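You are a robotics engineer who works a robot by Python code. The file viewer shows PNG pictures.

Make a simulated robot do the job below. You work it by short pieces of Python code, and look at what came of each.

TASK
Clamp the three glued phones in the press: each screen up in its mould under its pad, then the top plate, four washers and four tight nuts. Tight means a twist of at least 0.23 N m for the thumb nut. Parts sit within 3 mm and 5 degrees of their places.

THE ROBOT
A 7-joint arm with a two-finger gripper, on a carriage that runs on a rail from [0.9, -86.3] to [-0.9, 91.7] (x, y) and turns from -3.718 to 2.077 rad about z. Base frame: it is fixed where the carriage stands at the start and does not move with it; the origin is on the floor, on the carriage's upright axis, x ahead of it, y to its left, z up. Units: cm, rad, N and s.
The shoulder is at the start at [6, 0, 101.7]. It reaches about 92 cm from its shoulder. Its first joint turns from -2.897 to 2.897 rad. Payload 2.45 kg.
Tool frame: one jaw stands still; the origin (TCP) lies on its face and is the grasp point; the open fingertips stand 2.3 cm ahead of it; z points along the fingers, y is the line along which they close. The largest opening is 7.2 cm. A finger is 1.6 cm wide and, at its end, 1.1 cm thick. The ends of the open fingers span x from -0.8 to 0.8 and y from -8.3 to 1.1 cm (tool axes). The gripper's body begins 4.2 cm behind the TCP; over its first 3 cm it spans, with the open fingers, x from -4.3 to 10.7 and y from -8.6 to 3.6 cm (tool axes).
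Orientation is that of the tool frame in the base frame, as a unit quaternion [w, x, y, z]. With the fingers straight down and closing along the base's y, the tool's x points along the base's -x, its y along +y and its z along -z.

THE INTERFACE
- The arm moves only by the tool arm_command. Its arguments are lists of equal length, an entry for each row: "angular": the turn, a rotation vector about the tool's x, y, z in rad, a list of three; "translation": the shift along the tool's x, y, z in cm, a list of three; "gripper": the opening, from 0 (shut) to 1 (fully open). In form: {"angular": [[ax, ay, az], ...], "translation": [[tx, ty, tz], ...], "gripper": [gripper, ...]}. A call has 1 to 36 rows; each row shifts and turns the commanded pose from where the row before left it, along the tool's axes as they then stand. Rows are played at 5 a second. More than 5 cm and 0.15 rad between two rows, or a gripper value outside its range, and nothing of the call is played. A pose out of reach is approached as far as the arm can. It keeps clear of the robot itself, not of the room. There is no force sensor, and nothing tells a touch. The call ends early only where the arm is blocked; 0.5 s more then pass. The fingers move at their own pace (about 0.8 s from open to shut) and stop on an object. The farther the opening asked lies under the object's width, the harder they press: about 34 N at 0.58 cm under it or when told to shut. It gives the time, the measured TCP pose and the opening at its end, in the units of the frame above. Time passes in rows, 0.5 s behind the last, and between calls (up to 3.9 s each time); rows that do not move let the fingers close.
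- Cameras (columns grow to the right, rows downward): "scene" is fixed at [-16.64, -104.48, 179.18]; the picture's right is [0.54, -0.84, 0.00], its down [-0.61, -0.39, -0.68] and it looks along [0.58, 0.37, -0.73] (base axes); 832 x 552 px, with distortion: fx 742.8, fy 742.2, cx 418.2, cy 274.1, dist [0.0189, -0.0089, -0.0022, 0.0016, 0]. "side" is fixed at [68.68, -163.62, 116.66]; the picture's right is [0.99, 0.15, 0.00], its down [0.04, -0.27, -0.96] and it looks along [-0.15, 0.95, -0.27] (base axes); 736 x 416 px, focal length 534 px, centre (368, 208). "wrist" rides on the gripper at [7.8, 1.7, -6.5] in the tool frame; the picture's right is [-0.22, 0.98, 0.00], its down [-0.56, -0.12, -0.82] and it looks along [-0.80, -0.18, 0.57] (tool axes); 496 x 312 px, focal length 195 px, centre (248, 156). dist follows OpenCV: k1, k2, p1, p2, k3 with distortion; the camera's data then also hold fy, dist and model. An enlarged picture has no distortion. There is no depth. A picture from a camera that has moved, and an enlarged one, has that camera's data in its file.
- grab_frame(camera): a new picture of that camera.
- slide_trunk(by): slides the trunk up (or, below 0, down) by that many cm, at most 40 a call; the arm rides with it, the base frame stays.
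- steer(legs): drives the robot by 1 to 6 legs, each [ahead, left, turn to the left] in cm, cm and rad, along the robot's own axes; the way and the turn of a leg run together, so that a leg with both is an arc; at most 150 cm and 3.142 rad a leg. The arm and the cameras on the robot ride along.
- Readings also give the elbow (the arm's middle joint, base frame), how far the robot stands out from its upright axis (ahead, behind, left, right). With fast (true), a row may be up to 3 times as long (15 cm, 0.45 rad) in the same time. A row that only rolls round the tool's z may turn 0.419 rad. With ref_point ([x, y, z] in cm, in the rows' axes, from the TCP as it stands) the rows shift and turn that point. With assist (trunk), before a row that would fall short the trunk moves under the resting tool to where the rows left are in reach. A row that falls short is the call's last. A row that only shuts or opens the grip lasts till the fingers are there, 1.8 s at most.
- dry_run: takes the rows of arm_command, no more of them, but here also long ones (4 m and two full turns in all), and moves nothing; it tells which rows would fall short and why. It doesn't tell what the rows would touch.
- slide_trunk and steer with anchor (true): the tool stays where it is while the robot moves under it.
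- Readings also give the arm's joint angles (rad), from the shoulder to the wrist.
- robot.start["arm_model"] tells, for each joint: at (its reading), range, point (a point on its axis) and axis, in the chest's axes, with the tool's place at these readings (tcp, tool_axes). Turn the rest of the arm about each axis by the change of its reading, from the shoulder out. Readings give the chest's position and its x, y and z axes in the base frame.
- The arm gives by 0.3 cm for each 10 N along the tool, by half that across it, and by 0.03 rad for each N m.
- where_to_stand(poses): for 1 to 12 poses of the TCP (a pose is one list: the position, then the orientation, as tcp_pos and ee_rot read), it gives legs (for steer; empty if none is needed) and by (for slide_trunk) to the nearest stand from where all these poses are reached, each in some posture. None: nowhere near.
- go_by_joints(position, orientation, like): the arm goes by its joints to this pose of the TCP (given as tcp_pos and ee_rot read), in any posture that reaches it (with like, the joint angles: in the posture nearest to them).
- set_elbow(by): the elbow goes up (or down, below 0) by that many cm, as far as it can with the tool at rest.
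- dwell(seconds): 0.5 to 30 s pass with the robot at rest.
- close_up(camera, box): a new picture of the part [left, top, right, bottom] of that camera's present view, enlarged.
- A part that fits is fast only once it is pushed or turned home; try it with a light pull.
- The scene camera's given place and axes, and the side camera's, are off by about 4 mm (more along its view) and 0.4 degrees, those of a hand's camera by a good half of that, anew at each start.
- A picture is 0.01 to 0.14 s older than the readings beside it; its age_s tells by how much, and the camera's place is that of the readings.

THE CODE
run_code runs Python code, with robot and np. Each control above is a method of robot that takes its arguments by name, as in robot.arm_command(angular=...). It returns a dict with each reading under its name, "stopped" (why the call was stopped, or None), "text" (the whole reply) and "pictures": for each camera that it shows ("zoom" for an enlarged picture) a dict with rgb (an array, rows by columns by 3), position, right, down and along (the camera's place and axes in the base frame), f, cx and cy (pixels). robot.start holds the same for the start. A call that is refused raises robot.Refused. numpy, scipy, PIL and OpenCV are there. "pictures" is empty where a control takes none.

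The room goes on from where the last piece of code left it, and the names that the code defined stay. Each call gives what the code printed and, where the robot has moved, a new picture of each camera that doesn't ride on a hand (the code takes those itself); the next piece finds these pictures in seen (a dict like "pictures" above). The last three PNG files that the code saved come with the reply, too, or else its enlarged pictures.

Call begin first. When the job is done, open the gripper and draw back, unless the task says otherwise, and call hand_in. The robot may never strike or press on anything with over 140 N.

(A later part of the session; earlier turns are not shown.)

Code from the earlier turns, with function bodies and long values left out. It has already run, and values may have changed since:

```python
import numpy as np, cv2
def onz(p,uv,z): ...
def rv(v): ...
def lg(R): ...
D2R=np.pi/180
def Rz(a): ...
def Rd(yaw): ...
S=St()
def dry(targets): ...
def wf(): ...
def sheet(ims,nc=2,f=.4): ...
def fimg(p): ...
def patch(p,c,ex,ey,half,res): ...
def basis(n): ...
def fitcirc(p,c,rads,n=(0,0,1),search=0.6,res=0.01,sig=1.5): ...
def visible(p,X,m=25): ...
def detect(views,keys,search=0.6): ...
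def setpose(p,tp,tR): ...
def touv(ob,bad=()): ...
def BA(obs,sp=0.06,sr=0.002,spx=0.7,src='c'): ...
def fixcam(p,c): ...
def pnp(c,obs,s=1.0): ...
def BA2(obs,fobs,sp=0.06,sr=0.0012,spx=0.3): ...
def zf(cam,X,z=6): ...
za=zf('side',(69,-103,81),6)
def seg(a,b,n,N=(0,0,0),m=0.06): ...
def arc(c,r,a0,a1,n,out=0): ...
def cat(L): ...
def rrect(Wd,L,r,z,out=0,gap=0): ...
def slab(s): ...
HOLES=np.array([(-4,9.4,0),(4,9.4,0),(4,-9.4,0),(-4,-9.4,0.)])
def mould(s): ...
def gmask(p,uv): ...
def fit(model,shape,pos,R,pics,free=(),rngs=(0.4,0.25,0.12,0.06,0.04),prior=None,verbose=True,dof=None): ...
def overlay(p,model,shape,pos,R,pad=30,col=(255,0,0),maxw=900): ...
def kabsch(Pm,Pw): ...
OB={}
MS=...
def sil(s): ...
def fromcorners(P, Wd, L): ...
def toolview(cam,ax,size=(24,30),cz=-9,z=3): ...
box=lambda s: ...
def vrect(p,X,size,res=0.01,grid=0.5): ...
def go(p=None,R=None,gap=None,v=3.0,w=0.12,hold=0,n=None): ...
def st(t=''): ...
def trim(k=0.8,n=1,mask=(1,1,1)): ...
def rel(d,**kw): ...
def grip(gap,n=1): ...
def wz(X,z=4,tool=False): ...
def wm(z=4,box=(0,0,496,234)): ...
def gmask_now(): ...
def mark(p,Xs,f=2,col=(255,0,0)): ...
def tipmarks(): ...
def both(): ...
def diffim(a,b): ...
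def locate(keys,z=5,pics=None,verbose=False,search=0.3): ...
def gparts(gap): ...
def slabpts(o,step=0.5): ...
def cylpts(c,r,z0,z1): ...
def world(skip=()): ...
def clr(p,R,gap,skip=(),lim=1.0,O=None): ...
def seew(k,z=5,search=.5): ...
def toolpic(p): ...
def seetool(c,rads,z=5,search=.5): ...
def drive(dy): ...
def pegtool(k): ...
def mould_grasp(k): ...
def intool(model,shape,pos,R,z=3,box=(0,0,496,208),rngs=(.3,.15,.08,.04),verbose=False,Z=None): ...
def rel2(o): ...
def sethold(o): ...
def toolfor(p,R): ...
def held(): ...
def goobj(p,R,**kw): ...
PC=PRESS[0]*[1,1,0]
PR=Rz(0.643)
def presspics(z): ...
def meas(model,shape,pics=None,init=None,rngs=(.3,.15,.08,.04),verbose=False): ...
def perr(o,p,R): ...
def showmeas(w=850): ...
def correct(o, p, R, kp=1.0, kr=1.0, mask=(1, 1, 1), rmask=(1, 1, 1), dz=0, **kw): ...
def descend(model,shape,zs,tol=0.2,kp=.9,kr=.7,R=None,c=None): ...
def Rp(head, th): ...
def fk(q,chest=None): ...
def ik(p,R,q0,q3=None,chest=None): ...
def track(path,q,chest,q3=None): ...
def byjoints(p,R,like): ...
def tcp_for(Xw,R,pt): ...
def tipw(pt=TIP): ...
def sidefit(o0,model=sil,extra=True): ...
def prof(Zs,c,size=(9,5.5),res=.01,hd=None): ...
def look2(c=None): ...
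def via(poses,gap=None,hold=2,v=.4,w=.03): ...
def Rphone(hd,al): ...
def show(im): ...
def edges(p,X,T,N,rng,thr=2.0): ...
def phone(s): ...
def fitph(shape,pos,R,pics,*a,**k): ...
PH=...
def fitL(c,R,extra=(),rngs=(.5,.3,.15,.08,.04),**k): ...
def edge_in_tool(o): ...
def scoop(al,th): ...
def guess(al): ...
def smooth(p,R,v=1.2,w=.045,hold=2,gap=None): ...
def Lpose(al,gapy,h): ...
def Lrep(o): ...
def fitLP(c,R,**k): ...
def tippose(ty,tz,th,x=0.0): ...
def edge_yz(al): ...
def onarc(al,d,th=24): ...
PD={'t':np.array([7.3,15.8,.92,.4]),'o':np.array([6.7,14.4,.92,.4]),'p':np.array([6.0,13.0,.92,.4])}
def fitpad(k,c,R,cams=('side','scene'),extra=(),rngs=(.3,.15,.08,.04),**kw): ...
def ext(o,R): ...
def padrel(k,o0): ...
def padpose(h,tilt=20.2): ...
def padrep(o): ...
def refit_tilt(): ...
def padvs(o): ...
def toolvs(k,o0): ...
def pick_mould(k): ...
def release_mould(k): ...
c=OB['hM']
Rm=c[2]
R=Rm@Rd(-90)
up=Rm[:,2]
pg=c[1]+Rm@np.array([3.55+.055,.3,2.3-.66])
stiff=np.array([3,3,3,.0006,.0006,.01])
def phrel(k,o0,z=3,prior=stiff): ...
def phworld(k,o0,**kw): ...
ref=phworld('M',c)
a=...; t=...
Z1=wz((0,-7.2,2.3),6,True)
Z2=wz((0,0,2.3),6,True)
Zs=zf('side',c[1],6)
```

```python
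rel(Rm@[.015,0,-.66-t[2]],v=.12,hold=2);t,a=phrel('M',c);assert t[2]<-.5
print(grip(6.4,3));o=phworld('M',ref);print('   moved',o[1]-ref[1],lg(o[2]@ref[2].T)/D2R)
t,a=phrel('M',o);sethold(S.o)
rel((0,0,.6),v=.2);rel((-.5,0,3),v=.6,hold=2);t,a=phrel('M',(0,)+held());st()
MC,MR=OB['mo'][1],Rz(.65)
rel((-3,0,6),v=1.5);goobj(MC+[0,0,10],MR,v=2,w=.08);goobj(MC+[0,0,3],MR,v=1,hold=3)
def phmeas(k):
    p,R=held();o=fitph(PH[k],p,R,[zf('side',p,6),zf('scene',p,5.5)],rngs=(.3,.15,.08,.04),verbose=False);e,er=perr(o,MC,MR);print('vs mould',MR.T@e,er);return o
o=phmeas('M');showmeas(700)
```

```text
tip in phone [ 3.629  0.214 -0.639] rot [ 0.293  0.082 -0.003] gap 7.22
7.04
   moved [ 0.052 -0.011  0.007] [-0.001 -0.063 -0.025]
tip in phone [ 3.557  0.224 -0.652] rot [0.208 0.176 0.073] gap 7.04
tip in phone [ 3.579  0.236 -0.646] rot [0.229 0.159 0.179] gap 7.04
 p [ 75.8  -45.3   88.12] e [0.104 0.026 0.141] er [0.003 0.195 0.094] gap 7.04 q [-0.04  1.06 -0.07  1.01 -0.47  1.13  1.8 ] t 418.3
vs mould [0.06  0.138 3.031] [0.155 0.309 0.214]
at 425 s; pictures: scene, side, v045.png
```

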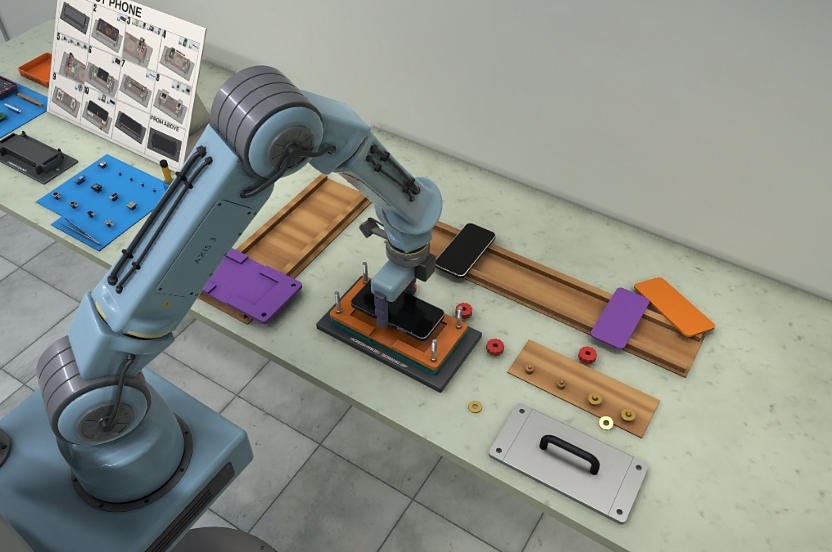

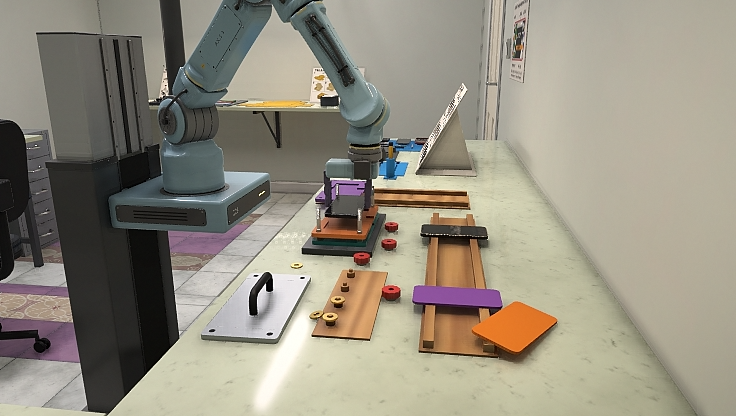

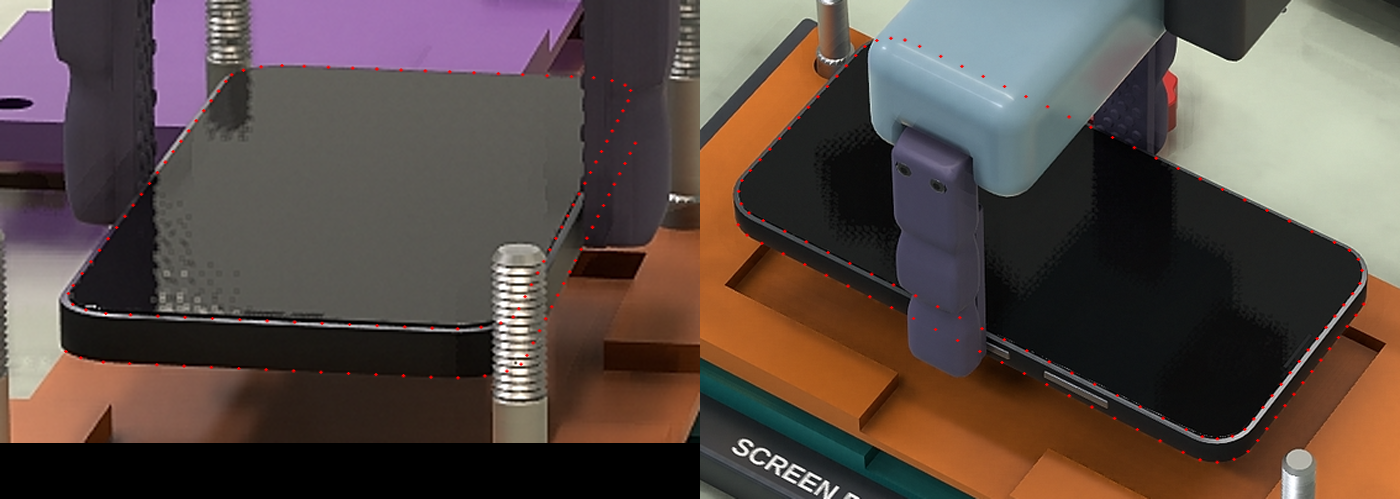

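```python
def phstep(k,h,kp=.8,kr=.0,v=.2):
    o=S.o;correct(o,MC+[0,0,o[1][2]-MC[2]],MR,kp=kp,kr=kr,dz=h-(o[1][2]-MC[2]),v=v);o=phmeas(k);e,er=perr(o,MC,MR);return MR.T@e,er
e,er=phstep('M',1.9,kr=.9,v=.4);e,er=phstep('M',1.3,kr=.3);e,er=phstep('M',1.0)
for i in range(5):
    if np.abs(e[:2]).max()<.035 and abs(er[2])<.2: break
    e,er=phstep('M',.97,kp=.6,kr=.5 if abs(er[2])>.2 else 0)
showmeas(700)
```

```text
vs mould [-0.08   0.039  1.935] [-0.247 -0.067  0.199]
vs mould [ 0.012 -0.052  1.346] [-0.289 -0.013  0.196]
vs mould [-0.004  0.032  1.021] [-0.25  -0.074  0.214]
vs mould [0.002 0.028 0.972] [-0.326 -0.04   0.196]
at 429 s; pictures: scene, side, v046.png
```

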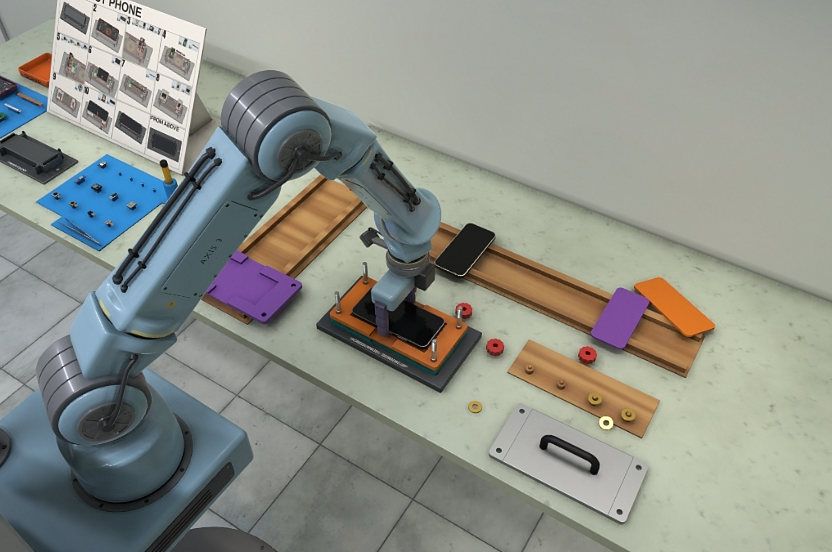

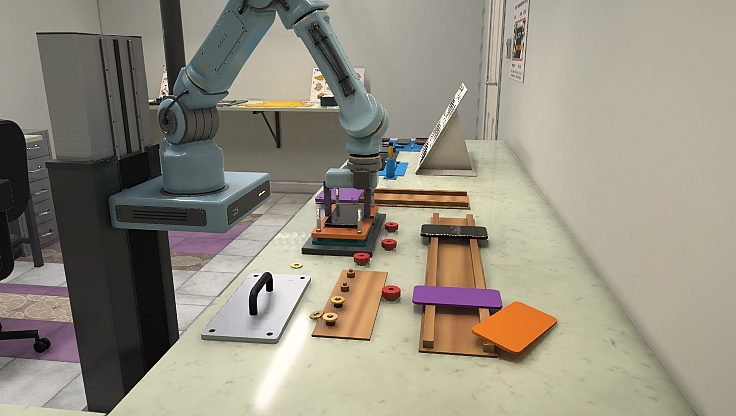

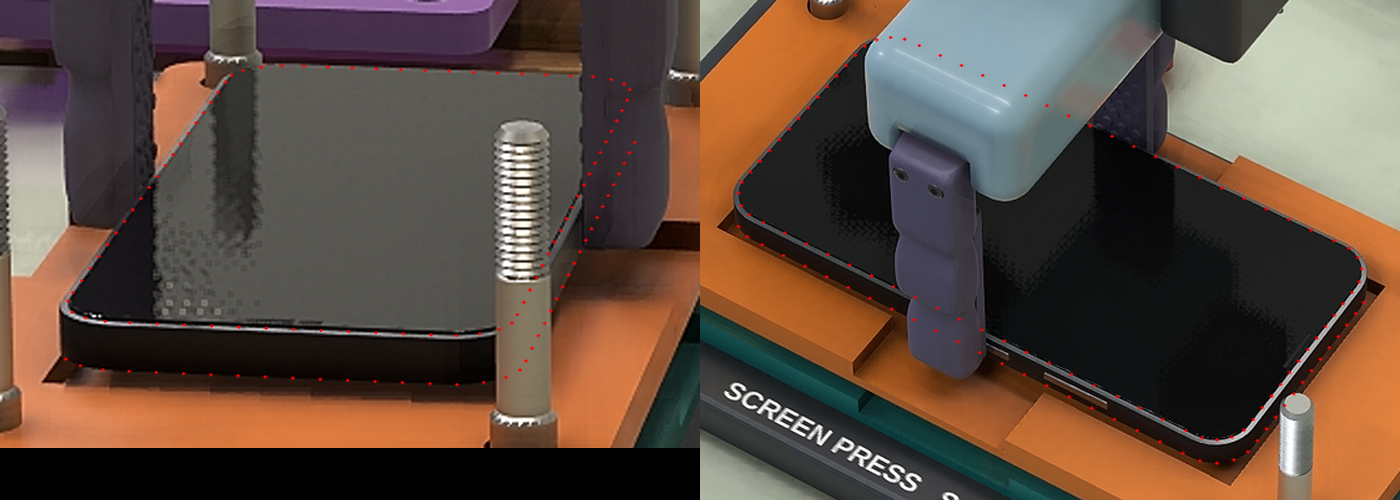

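```python
for h in (.8,.62,.45,.3):
    e,er=phstep('M',h,kp=.5,v=.1)
    if e[2]-h>.14: print('halt');break
st();showmeas(700)
```

```text
vs mould [-0.017 -0.034  0.808] [-0.269 -0.124  0.219]
vs mould [-0.006 -0.008  0.639] [ 0.06   0.204 -0.282]
vs mould [-0.017  0.042  0.422] [ 0.031  0.009 -0.197]
vs mould [0.002 0.042 0.312] [ 0.035  0.007 -0.211]
 p [ 52.08 -58.43  85.72] e [-0.043  0.237  0.159] er [-0.022  0.125  0.123] gap 7.04 q [ 0.45  0.72  0.15  1.91 -0.34  0.62  1.21] t 432.9
at 433 s; pictures: scene, side, v047.png
```

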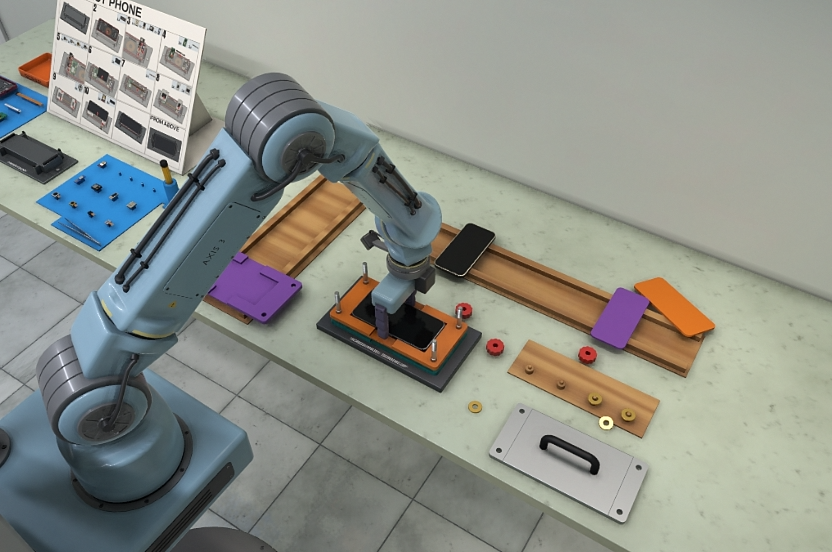

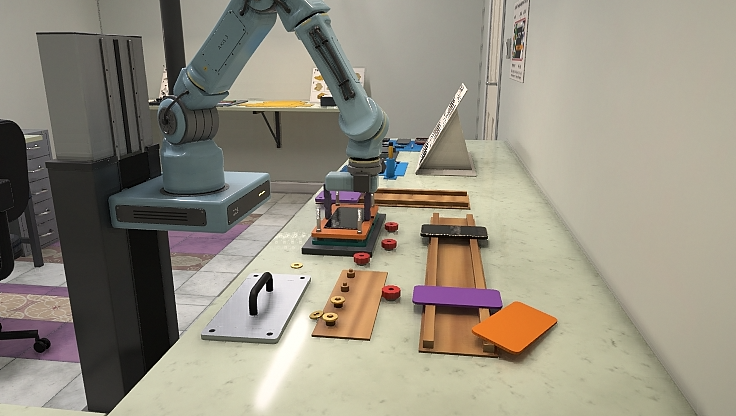

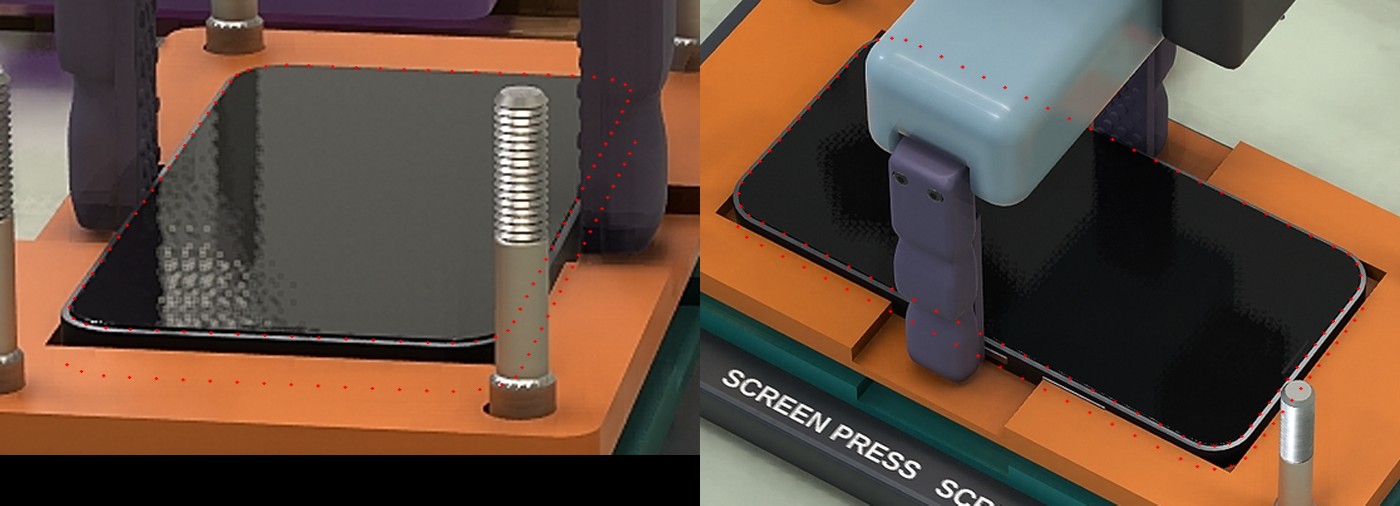

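```python
ref=S.o;print(grip(7.22,3));rel(S.tR[:,1]*.07,v=.05,hold=1);t,a=phrel('M',ref)
rel((0,0,.35),v=.08,hold=1);o=phworld('M',ref);print(o[1]-ref[1],lg(o[2]@ref[2].T)/D2R)
rel((0,0,.65),v=.12,hold=1);o=phworld('M',ref);print(o[1]-ref[1],lg(o[2]@ref[2].T)/D2R)
assert abs(o[1][2]-ref[1][2])<.1
rel((0,0,13),v=2);go((54,-40,101),hold=1)
OB['hM']=phworld('M',ref,verbose=True);showmeas(600)
OB['mo']=meas(mould,MS['o'],init=OB['mo'][1:],verbose=True)
OB['do']=fitpad('o',*OB['do'][1:]);OB['dp']=fitpad('p',OB['dp'][1],Rz(90.64))
c=OB['do']
for sx in(-1,1):
    for yy in(-7.2,-2,0,2,7.2): print(sx,yy,c[1]+c[2]@np.array([sx*3.35,yy,-.4]))
print('rail',onz(za,(989/1.6,306/1.6),81.58),onz(za,(1094/1.6,309/1.6),81.58))
```

```text
7.18
tip in phone [ 3.633  0.157 -0.634] rot [0.222 0.077 0.128] gap 7.18
[-0.008 -0.002 -0.019] [-0.081 -0.035  0.081]
[-0.041 -0.009 -0.019] [-0.08  -0.053  0.144]
fit pos [ 48.499 -58.733  84.024] yaw 0.55 tilt deg [-0.055 -0.02 ] shape  n [92, 82] inl 0.93
fit pos [ 48.547 -58.765  83.733] yaw 0.59 tilt deg [-0.016 -0.001] shape  n [251, 239] inl 0.80
fit pos [ 78.973 -96.166  81.412] yaw -31.41 tilt deg [-0.143  9.428] shape  n [119, 116] inl 0.91
fit pos [ 70.935 -89.532  81.98 ] yaw 90.64 tilt deg [-0.09   0.009] shape  n [106, 99] inl 0.96
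-1 -7.2 [  72.414 -100.606   82.112]
-1 -2 [ 75.058 -96.152  81.659]
-1 0 [ 76.076 -94.439  81.485]
-1 2 [ 77.093 -92.725  81.311]
-1 7.2 [ 79.737 -88.271  80.859]
1 -7.2 [  78.076 -104.063   81.176]
1 -2 [ 80.721 -99.609  80.723]
1 0 [ 81.738 -97.896  80.549]
1 2 [ 82.755 -96.182  80.375]
1 7.2 [ 85.4   -91.728  79.923]
rail [  74.163 -102.547   81.58 ] [  75.515 -102.42    81.58 ]
at 441 s; pictures: scene, side, v048.png
```

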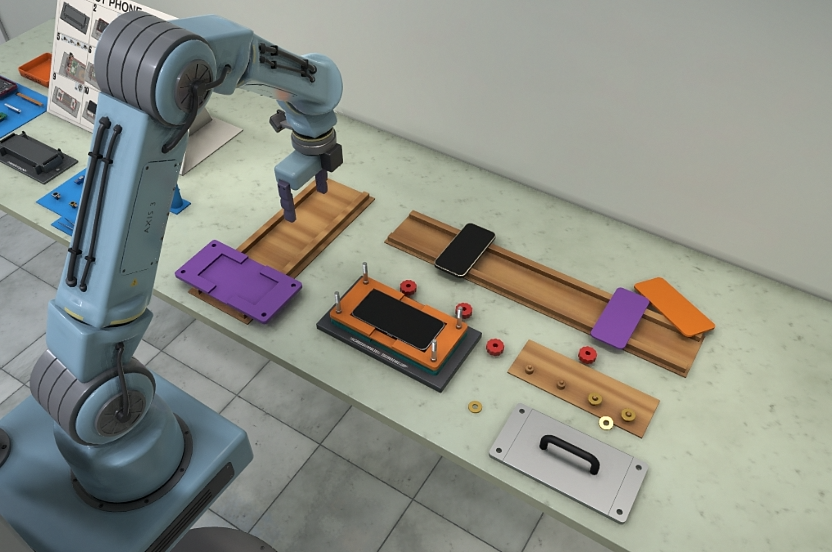

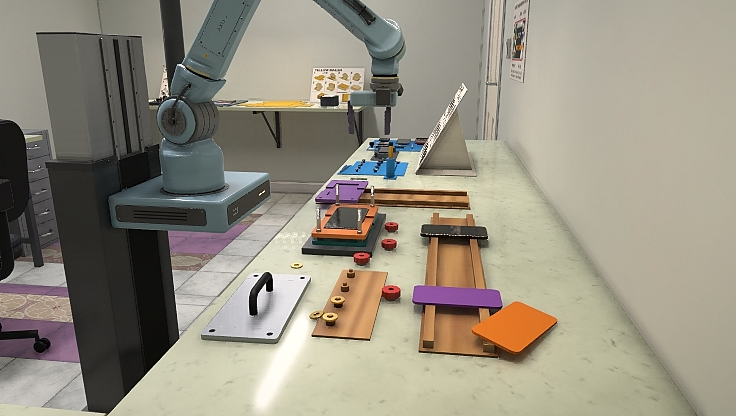

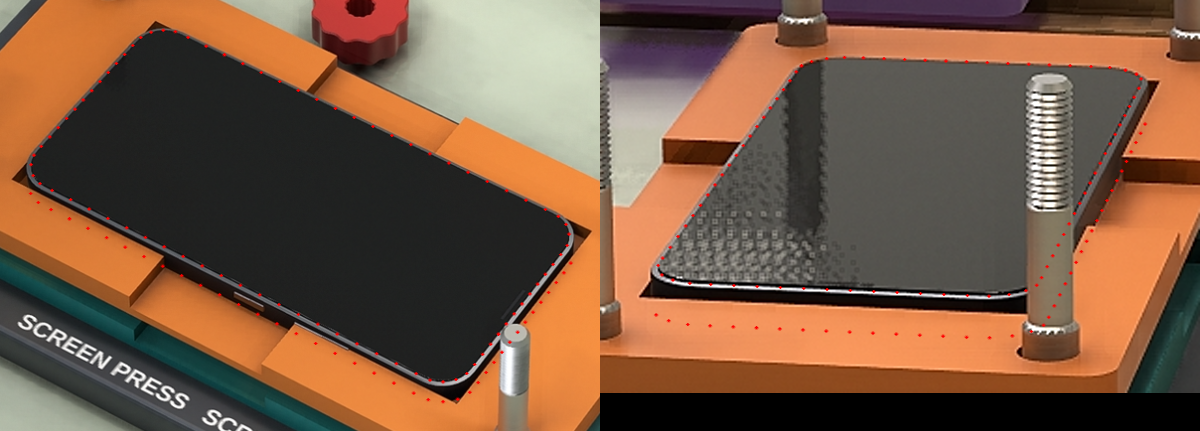

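```python
go((52,-45,104),Rd(0));drive(-44)
c=OB['do'];Rm=c[2];R=Rm@Rd(90);up=Rm[:,2]
pg=c[1]+Rm@np.array([-3.35-.2,-.3,2.3-.3])
print(pg,clr(pg,R,7.2,skip=['do']))
print(dry([((65,-92,96),Rd(55)),(pg+[-3,0,7],R),(pg+up*2,R),(pg,R)]))
q,e=ik(pg,R,np.array([.3,1.3,0,.6,-.5,1.4,-1]),0);print(q,e)
```

```text
carriage [0.7, -85.36, -0.011] [0.93, -85.51, 101.78] None
[ 76.149 -94.586  83.907] {'dp:fix': 0.74, 'rails:fix': 0.1, 'table:mov': 0.39}
every row is in reach
[ 0.124  1.359  0.     0.476 -0.573  1.773 -1.699] 1.5786934725075418e-05
at 448 s; pictures: scene, side
```

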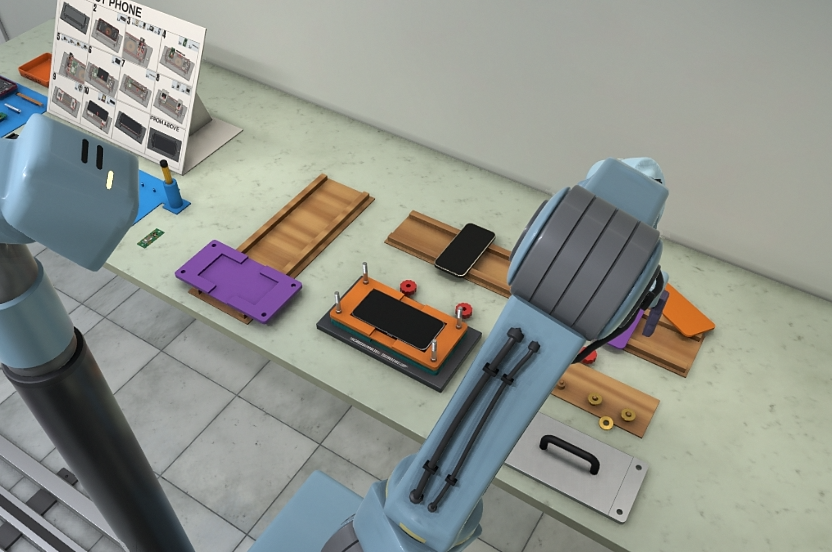

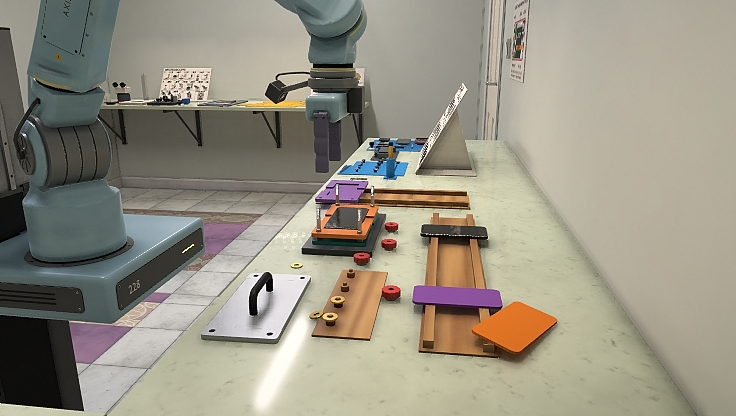

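```python
def padtip(k,o0,flip):
    Z=wm(3,(0,0,496,208));o=fit(slab,PD[k],o0[1],o0[2],[Z],rngs=(.4,.2,.1,.05),verbose=False);S.o=o;S.Z=Z
    t=o[2].T@(tipw()-o[1]);a=lg(o[2].T@S.R@Rd(flip).T)/D2R;print('tip in pad',t,'rot',a,'gap',S.gap);return t,a
go((65,-92,96),Rd(55),gap=7.22);go(pg+[-2.5,0,7],R,v=2);go(pg+up*1.8,v=1,hold=2);st()
t,a=padtip('o',c,90);tgt=np.array([-3.35-.28,-.3,0]);assert np.abs(t-tgt)[:2].max()<.5
for zt in (.6,.1):
    go(S.tp+Rm@((tgt-t)*[.9,.7,1]+[0,0,zt]),Rm@rv(-a*.5*D2R)@Rm.T@S.tR,v=.3,hold=2);t,a=padtip('o',c,90)
show(sheet([overlay(S.Z,slab,*S.o,maxw=900),zf('side',c[1],4)],2,1))
```

```text
p [ 76.45 -94.63  85.53] e [ 0.005 -0.048 -0.152] er [0.026 0.079 0.096] gap 7.18 q [ 0.19  1.39  0.44  0.4  -1.06  1.9  -1.67] t 453.7
tip in pad [-3.603 -0.28   1.424] rot [-0.13  0.12  0.05] gap 7.18
tip in pad [-3.68  -0.268  0.708] rot [-0.122  0.098  0.023] gap 7.18
tip in pad [-3.65  -0.306  0.092] rot [-0.093  0.093  0.067] gap 7.18
at 456 s; pictures: scene, side, v049.png
```

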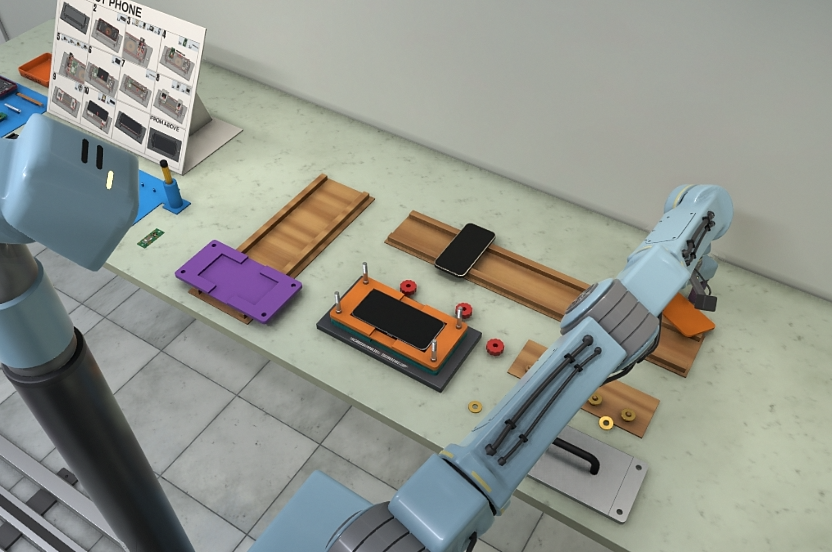

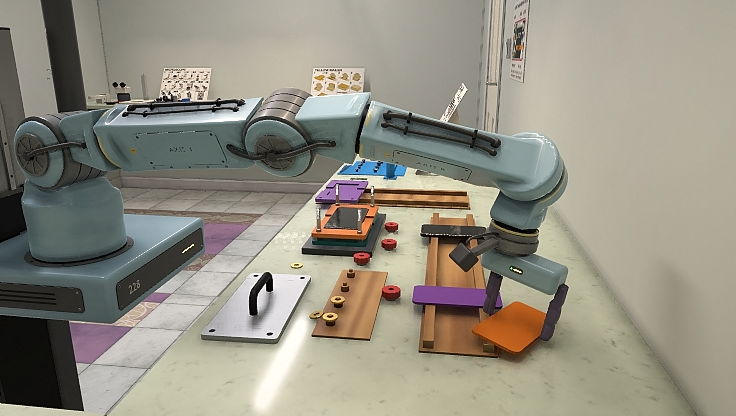

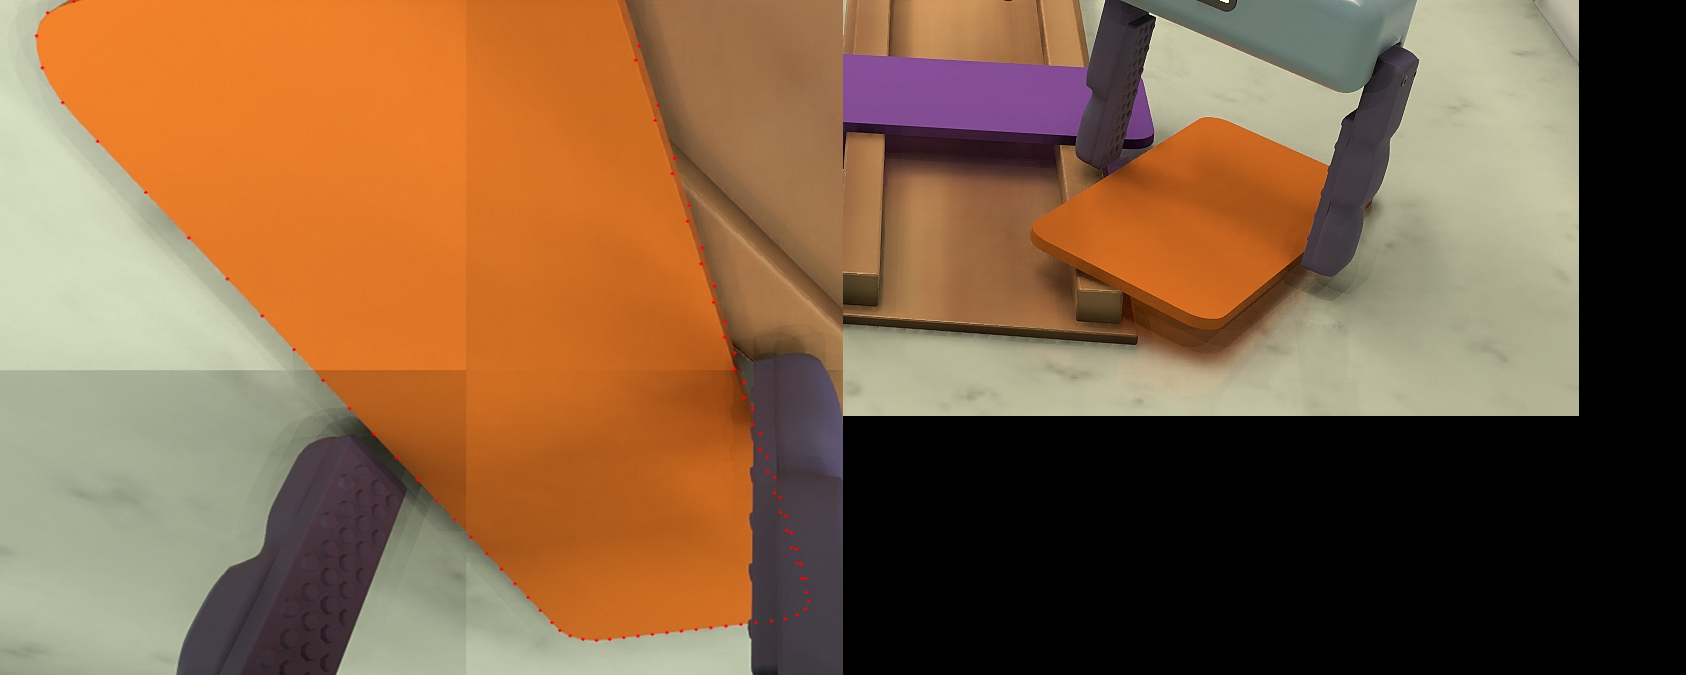

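```python
rel(Rm@[.1,0,-.3-t[2]],v=.12,hold=2);t,a=padtip('o',c,90);assert t[2]<-.2
print(grip(6.35,3));t,a=padtip('o',c,90);sethold(S.o)
rel((0,0,.6),v=.2);rel((-1.5,0,3),v=.7,hold=2);t,a=padtip('o',(0,)+held(),90);sethold(S.o);st()
show(sheet([overlay(S.Z,slab,*S.o,maxw=700),zf('side',c[1]+[0,0,2],3.5)],2,1))
```

```text
tip in pad [-3.545 -0.319 -0.256] rot [-0.088  0.103  0.045] gap 7.18
6.6
tip in pad [-3.333 -0.313 -0.275] rot [-0.161 -0.091  0.012] gap 6.6
tip in pad [-3.329 -0.309 -0.27 ] rot [-0.175 -0.057 -0.033] gap 6.6
 p [ 74.5  -94.61  87.53] e [-0.228  0.07   0.062] er [-0.063  0.082  0.144] gap 6.6 q [ 0.27  1.25  0.53  0.7  -1.05  1.74 -1.5 ] t 460.8
at 461 s; pictures: scene, side, v050.png
```

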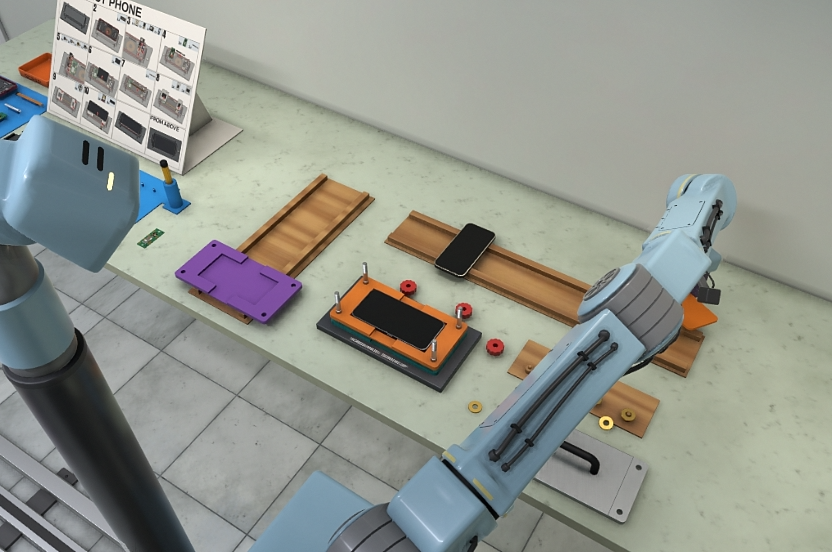

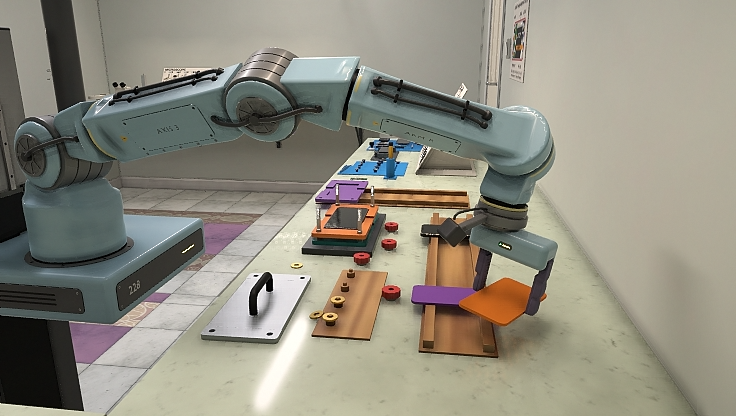

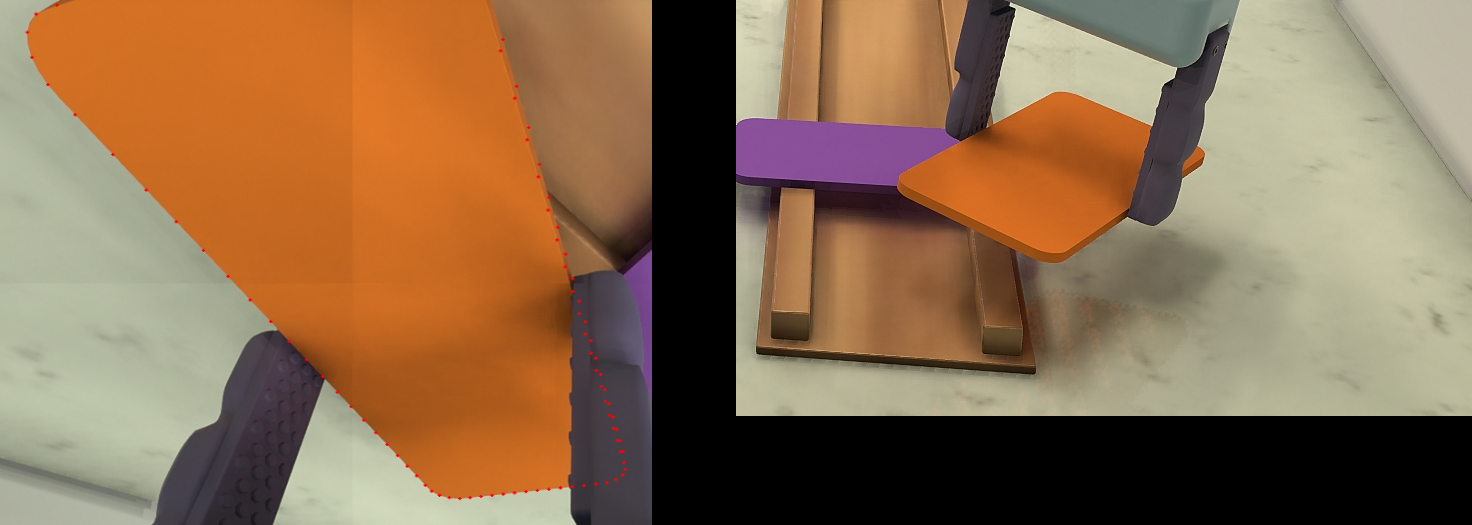

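```python
go((68,-94,95),Rd(50),v=2,w=.08);go((56,-96,99),Rd(-20),v=2.5,w=.1);go((54,-100,99),Rd(-89.4),v=2.5,w=.1)
drive(44);st()
def place_pad(k,ph,Rt):
    top=OB[ph][1][2];cc=(OB[ph][1]*[1,1,0]+PC)/2
    goobj(cc+[0,0,top+.4+9],Rt,v=2);goobj(cc+[0,0,top+.4+2.5],Rt,v=1,hold=2)
    def m():
        o=fitpad(k,*held(),verbose=False);e,er=perr(o,cc+[0,0,top+.4],Rt);print(e,er);return o,e
    o,e=m()
    for h,kr in ((1.2,.9),(.5,.2),(.15,0),(-.02,0)):
        correct(o,cc+[0,0,o[1][2]],Rt,kp=.7,kr=kr,dz=h-e[2],v=.25);o,e=m()
    return o
o=place_pad('o','hM',PR@Rz(180));showmeas(700)
```

```text
carriage [0.4, -41.52, -0.015] [0.51, -41.44, 101.87] None
 p [ 53.45 -56.29  98.89] e [0. 0. 0.] er [0. 0. 0.] gap 6.6 q [ 0.43  0.49  0.2   1.81 -0.39  0.99  1.11] t 472.0
[-0.139 -0.078  2.581] [ 0.13   0.063 -0.101]
[ 0.053 -0.131  1.267] [-0.277 -0.161 -0.096]
[ 0.025 -0.019  0.489] [-0.285 -0.128 -0.091]
[0.006 0.039 0.123] [-0.277 -0.111 -0.076]
[0.012 0.032 0.029] [-0.238 -0.075 -0.103]
at 480 s; pictures: scene, side, v051.png
```

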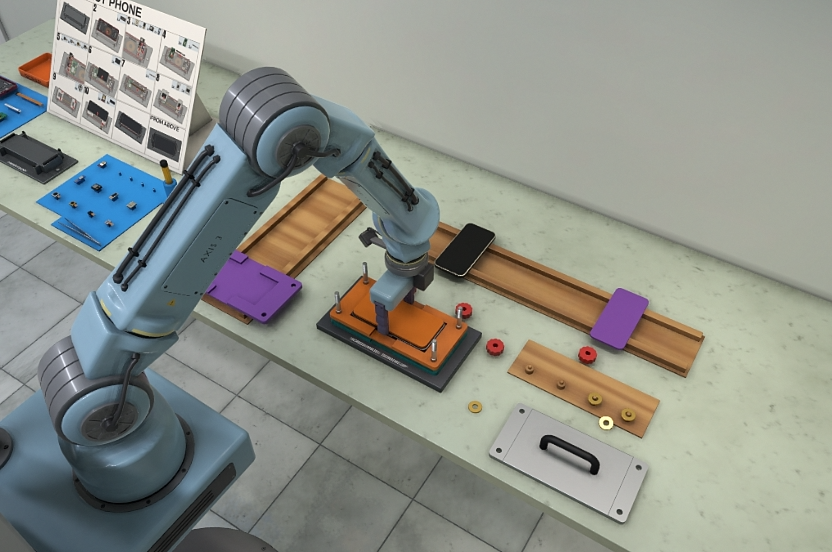

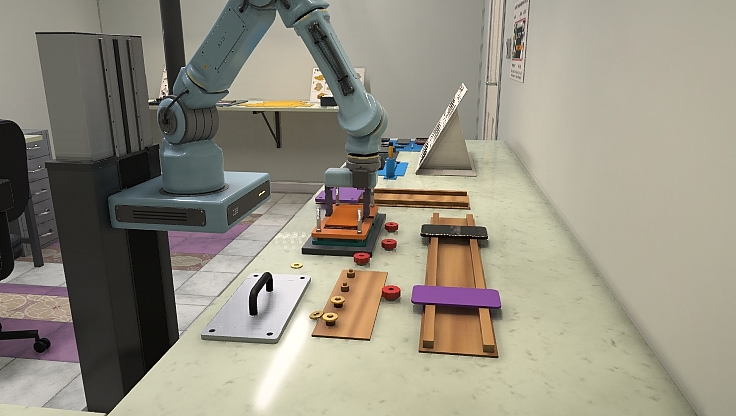

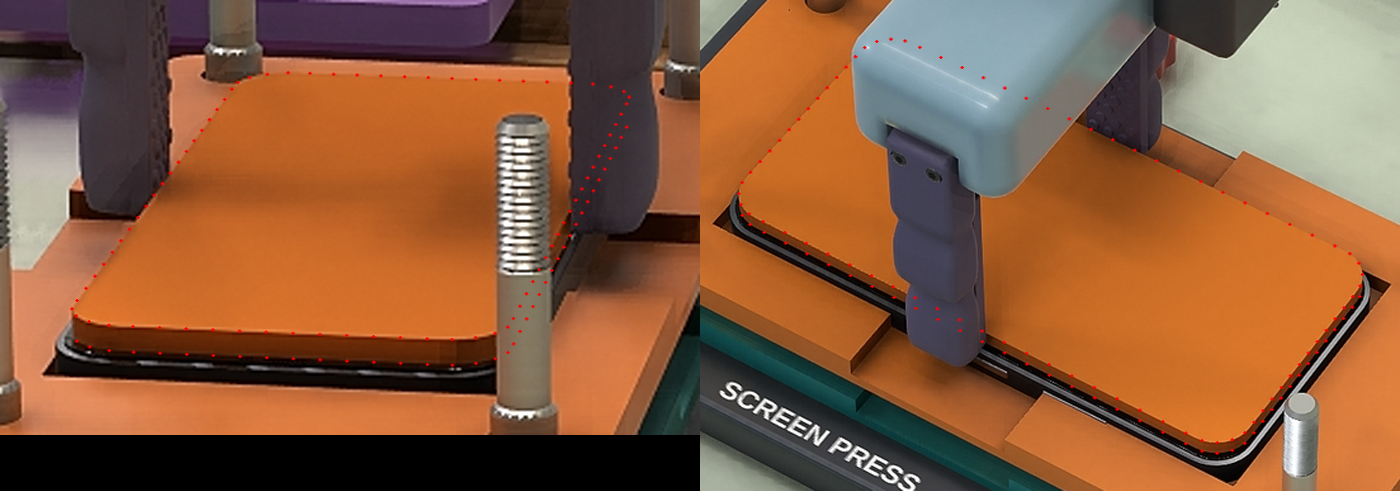

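```python
def release_pad(k,park=(56,-30,101)):
    o=S.o;grip(min(7.22,PD[k][0]+.7),3);rel(S.tR[:,1]*.22,v=.12,hold=1);rel((0,0,1.2),v=.3);rel((0,0,12),v=2.5);go(park,hold=1)
    OB['d'+k]=fitpad(k,o[1],o[2],rngs=(.2,.1,.05));padvs(OB['d'+k])
release_pad('o');showmeas(600)
pick_mould('p')
```

```text
fit pos [ 48.519 -58.719  84.418] yaw -179.44 tilt deg [-0.007  0.053] shape  n [96, 119] inl 0.97
vs press [-0.065  0.061 84.418] yaw -0.08
fit pos [ 41.747 -28.843  82.366] yaw 0.65 tilt deg [-0.008 -0.016] shape  n [286, 255] inl 0.92
{}
 p [ 47.09 -25.85  85.61] e [-0.021 -0.168 -0.062] er [ 0.008  0.016 -0.162] gap 3.2 q [-0.26  0.65  0.17  2.09 -0.38  0.48  2.05] t 489.9
[5.367 2.929 3.271] [-0.159  0.022 -0.041]
[5.424 3.12  2.245] [-0.128 -0.023 -0.004]
1.94
[5.299 3.112 1.87 ] [-0.125  0.181  0.108]
 p [ 47.11 -25.81  86.73] e [-0.058 -0.299  0.084] er [-0.103  0.031 -0.191] gap 1.94 q [-0.24  0.63  0.19  2.09 -0.39  0.52  2.05] t 495.8
fit pos [ 41.84  -28.952  84.838] yaw 0.38 tilt deg [ 0.137 -0.193] shape  n [93] inl 1.00
[5.297 3.112 1.867] [-0.135  0.194  0.104]
at 496 s; pictures: scene, side, v052.png, v053.png
```

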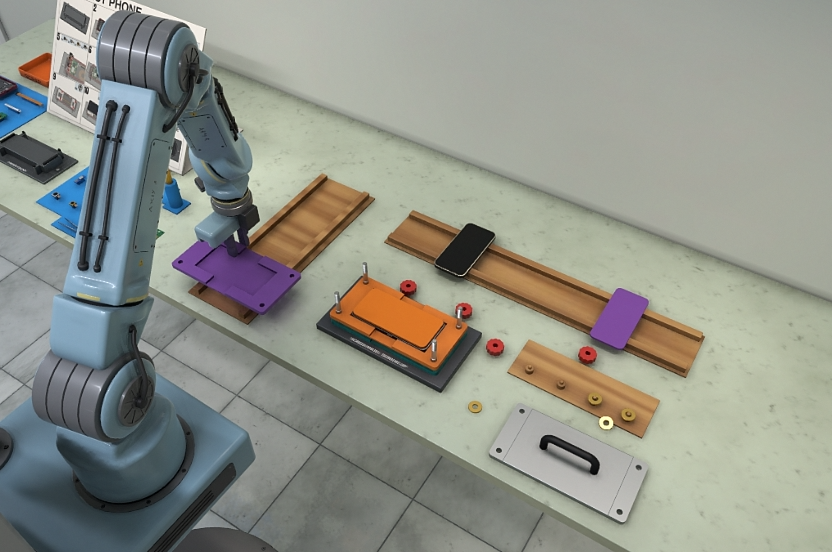

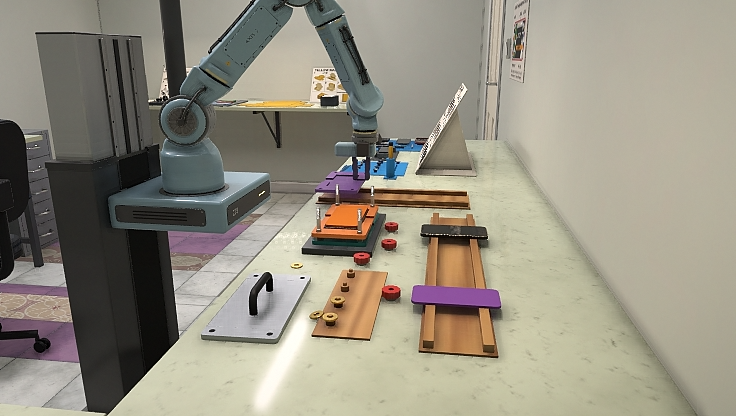

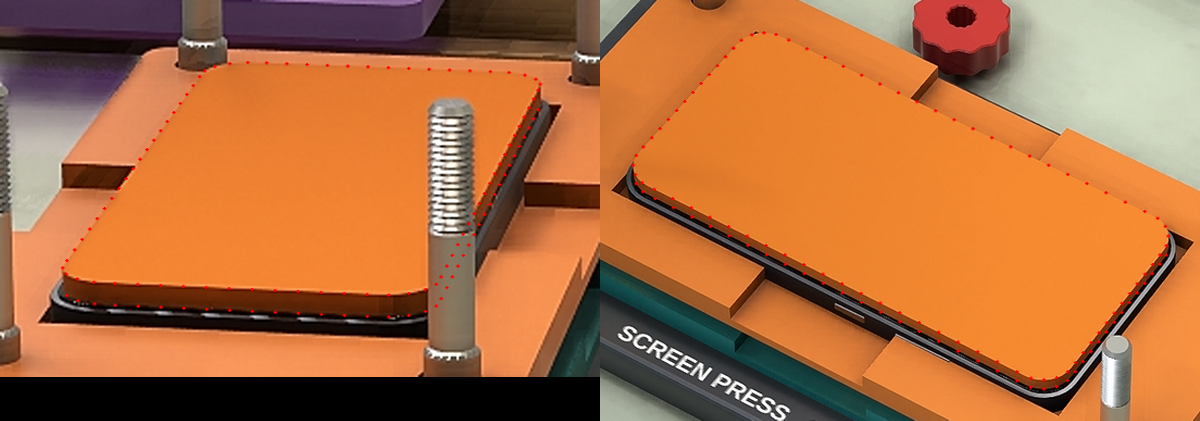

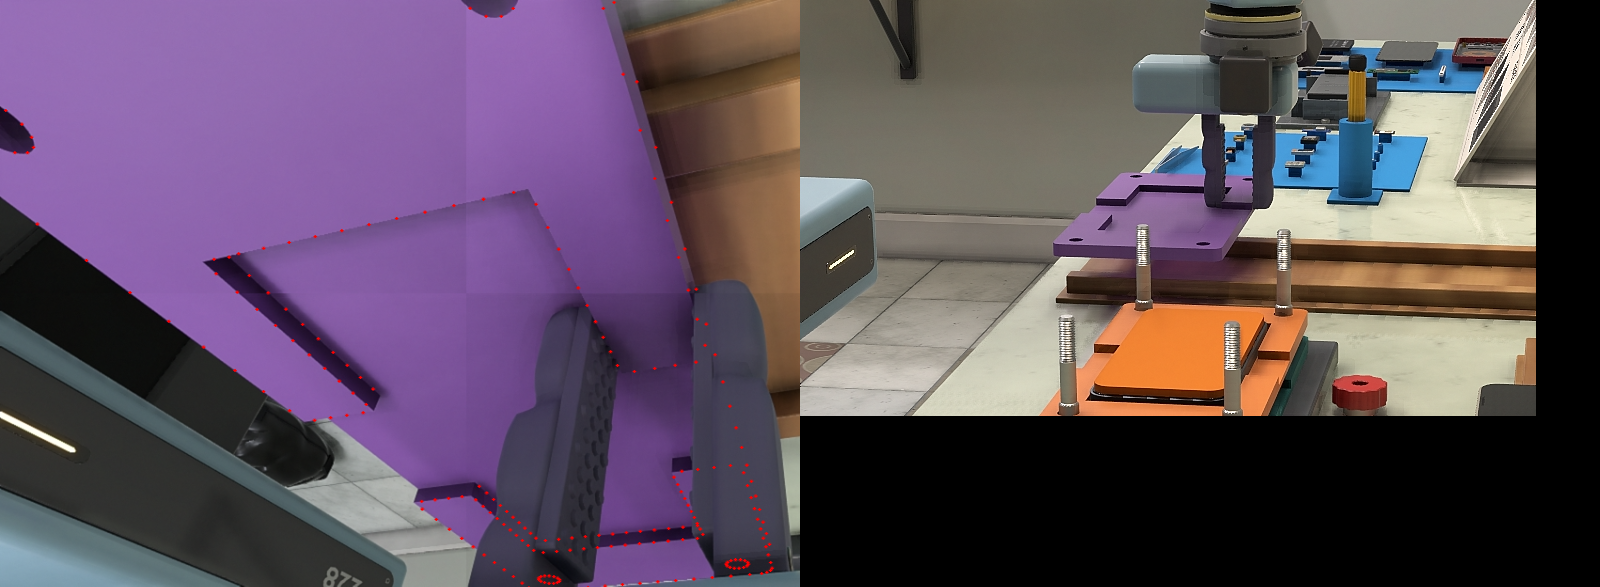

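```python
rel((1,0,8),v=1.5);goobj(PC+[0,0,93],PR,v=2.2);goobj(PC+[0,0,90.8],PR,v=.8,hold=3);st()
o=meas(mould,MS['p']);print(*perr(o,PC+[0,0,90.8],PR))
ok=descend(mould,MS['p'],[90.1],kp=.9,kr=.8) and descend(mould,MS['p'],[89.8,89.6],kp=.7,kr=.15)
def holeerr(o):
    e=(HOLES+[0,0,-.8])@o[2].T+o[1]-(HOLES@PR.T+PC);return np.linalg.norm(e[:,:2],axis=1),e[:,2]
print(holeerr(S.o));showmeas(700)
```

```text
p [ 53.66 -55.86  92.8 ] e [-0.187 -0.252  0.133] er [ 0.134  0.293 -0.261] gap 1.94 q [ 0.42  0.6   0.2   1.86 -0.4   0.82  1.22] t 502.1
[-0.148 -0.161  0.121] [-0.046  0.196 -0.133]
90.1 [0.002 0.017 0.027] [-0.046  0.177 -0.145] in hand [-0.05  -0.068 -0.064] [-0.181 -0.115  0.116]
89.8 [-0.     0.024 -0.035] [-0.035  0.197 -0.121] in hand [-0.049  0.101 -0.044] [-0.17  -0.095 -0.022]
89.6 [ 0.058  0.038 -0.01 ] [-0.054  0.124 -0.108] in hand [ 0.086 -0.026 -0.144] [-0.027 -0.006  0.153]
(array([0.087, 0.08 , 0.049, 0.059]), array([88.79 , 88.773, 88.79 , 88.807]))
at 505 s; pictures: scene, side, v054.png
```

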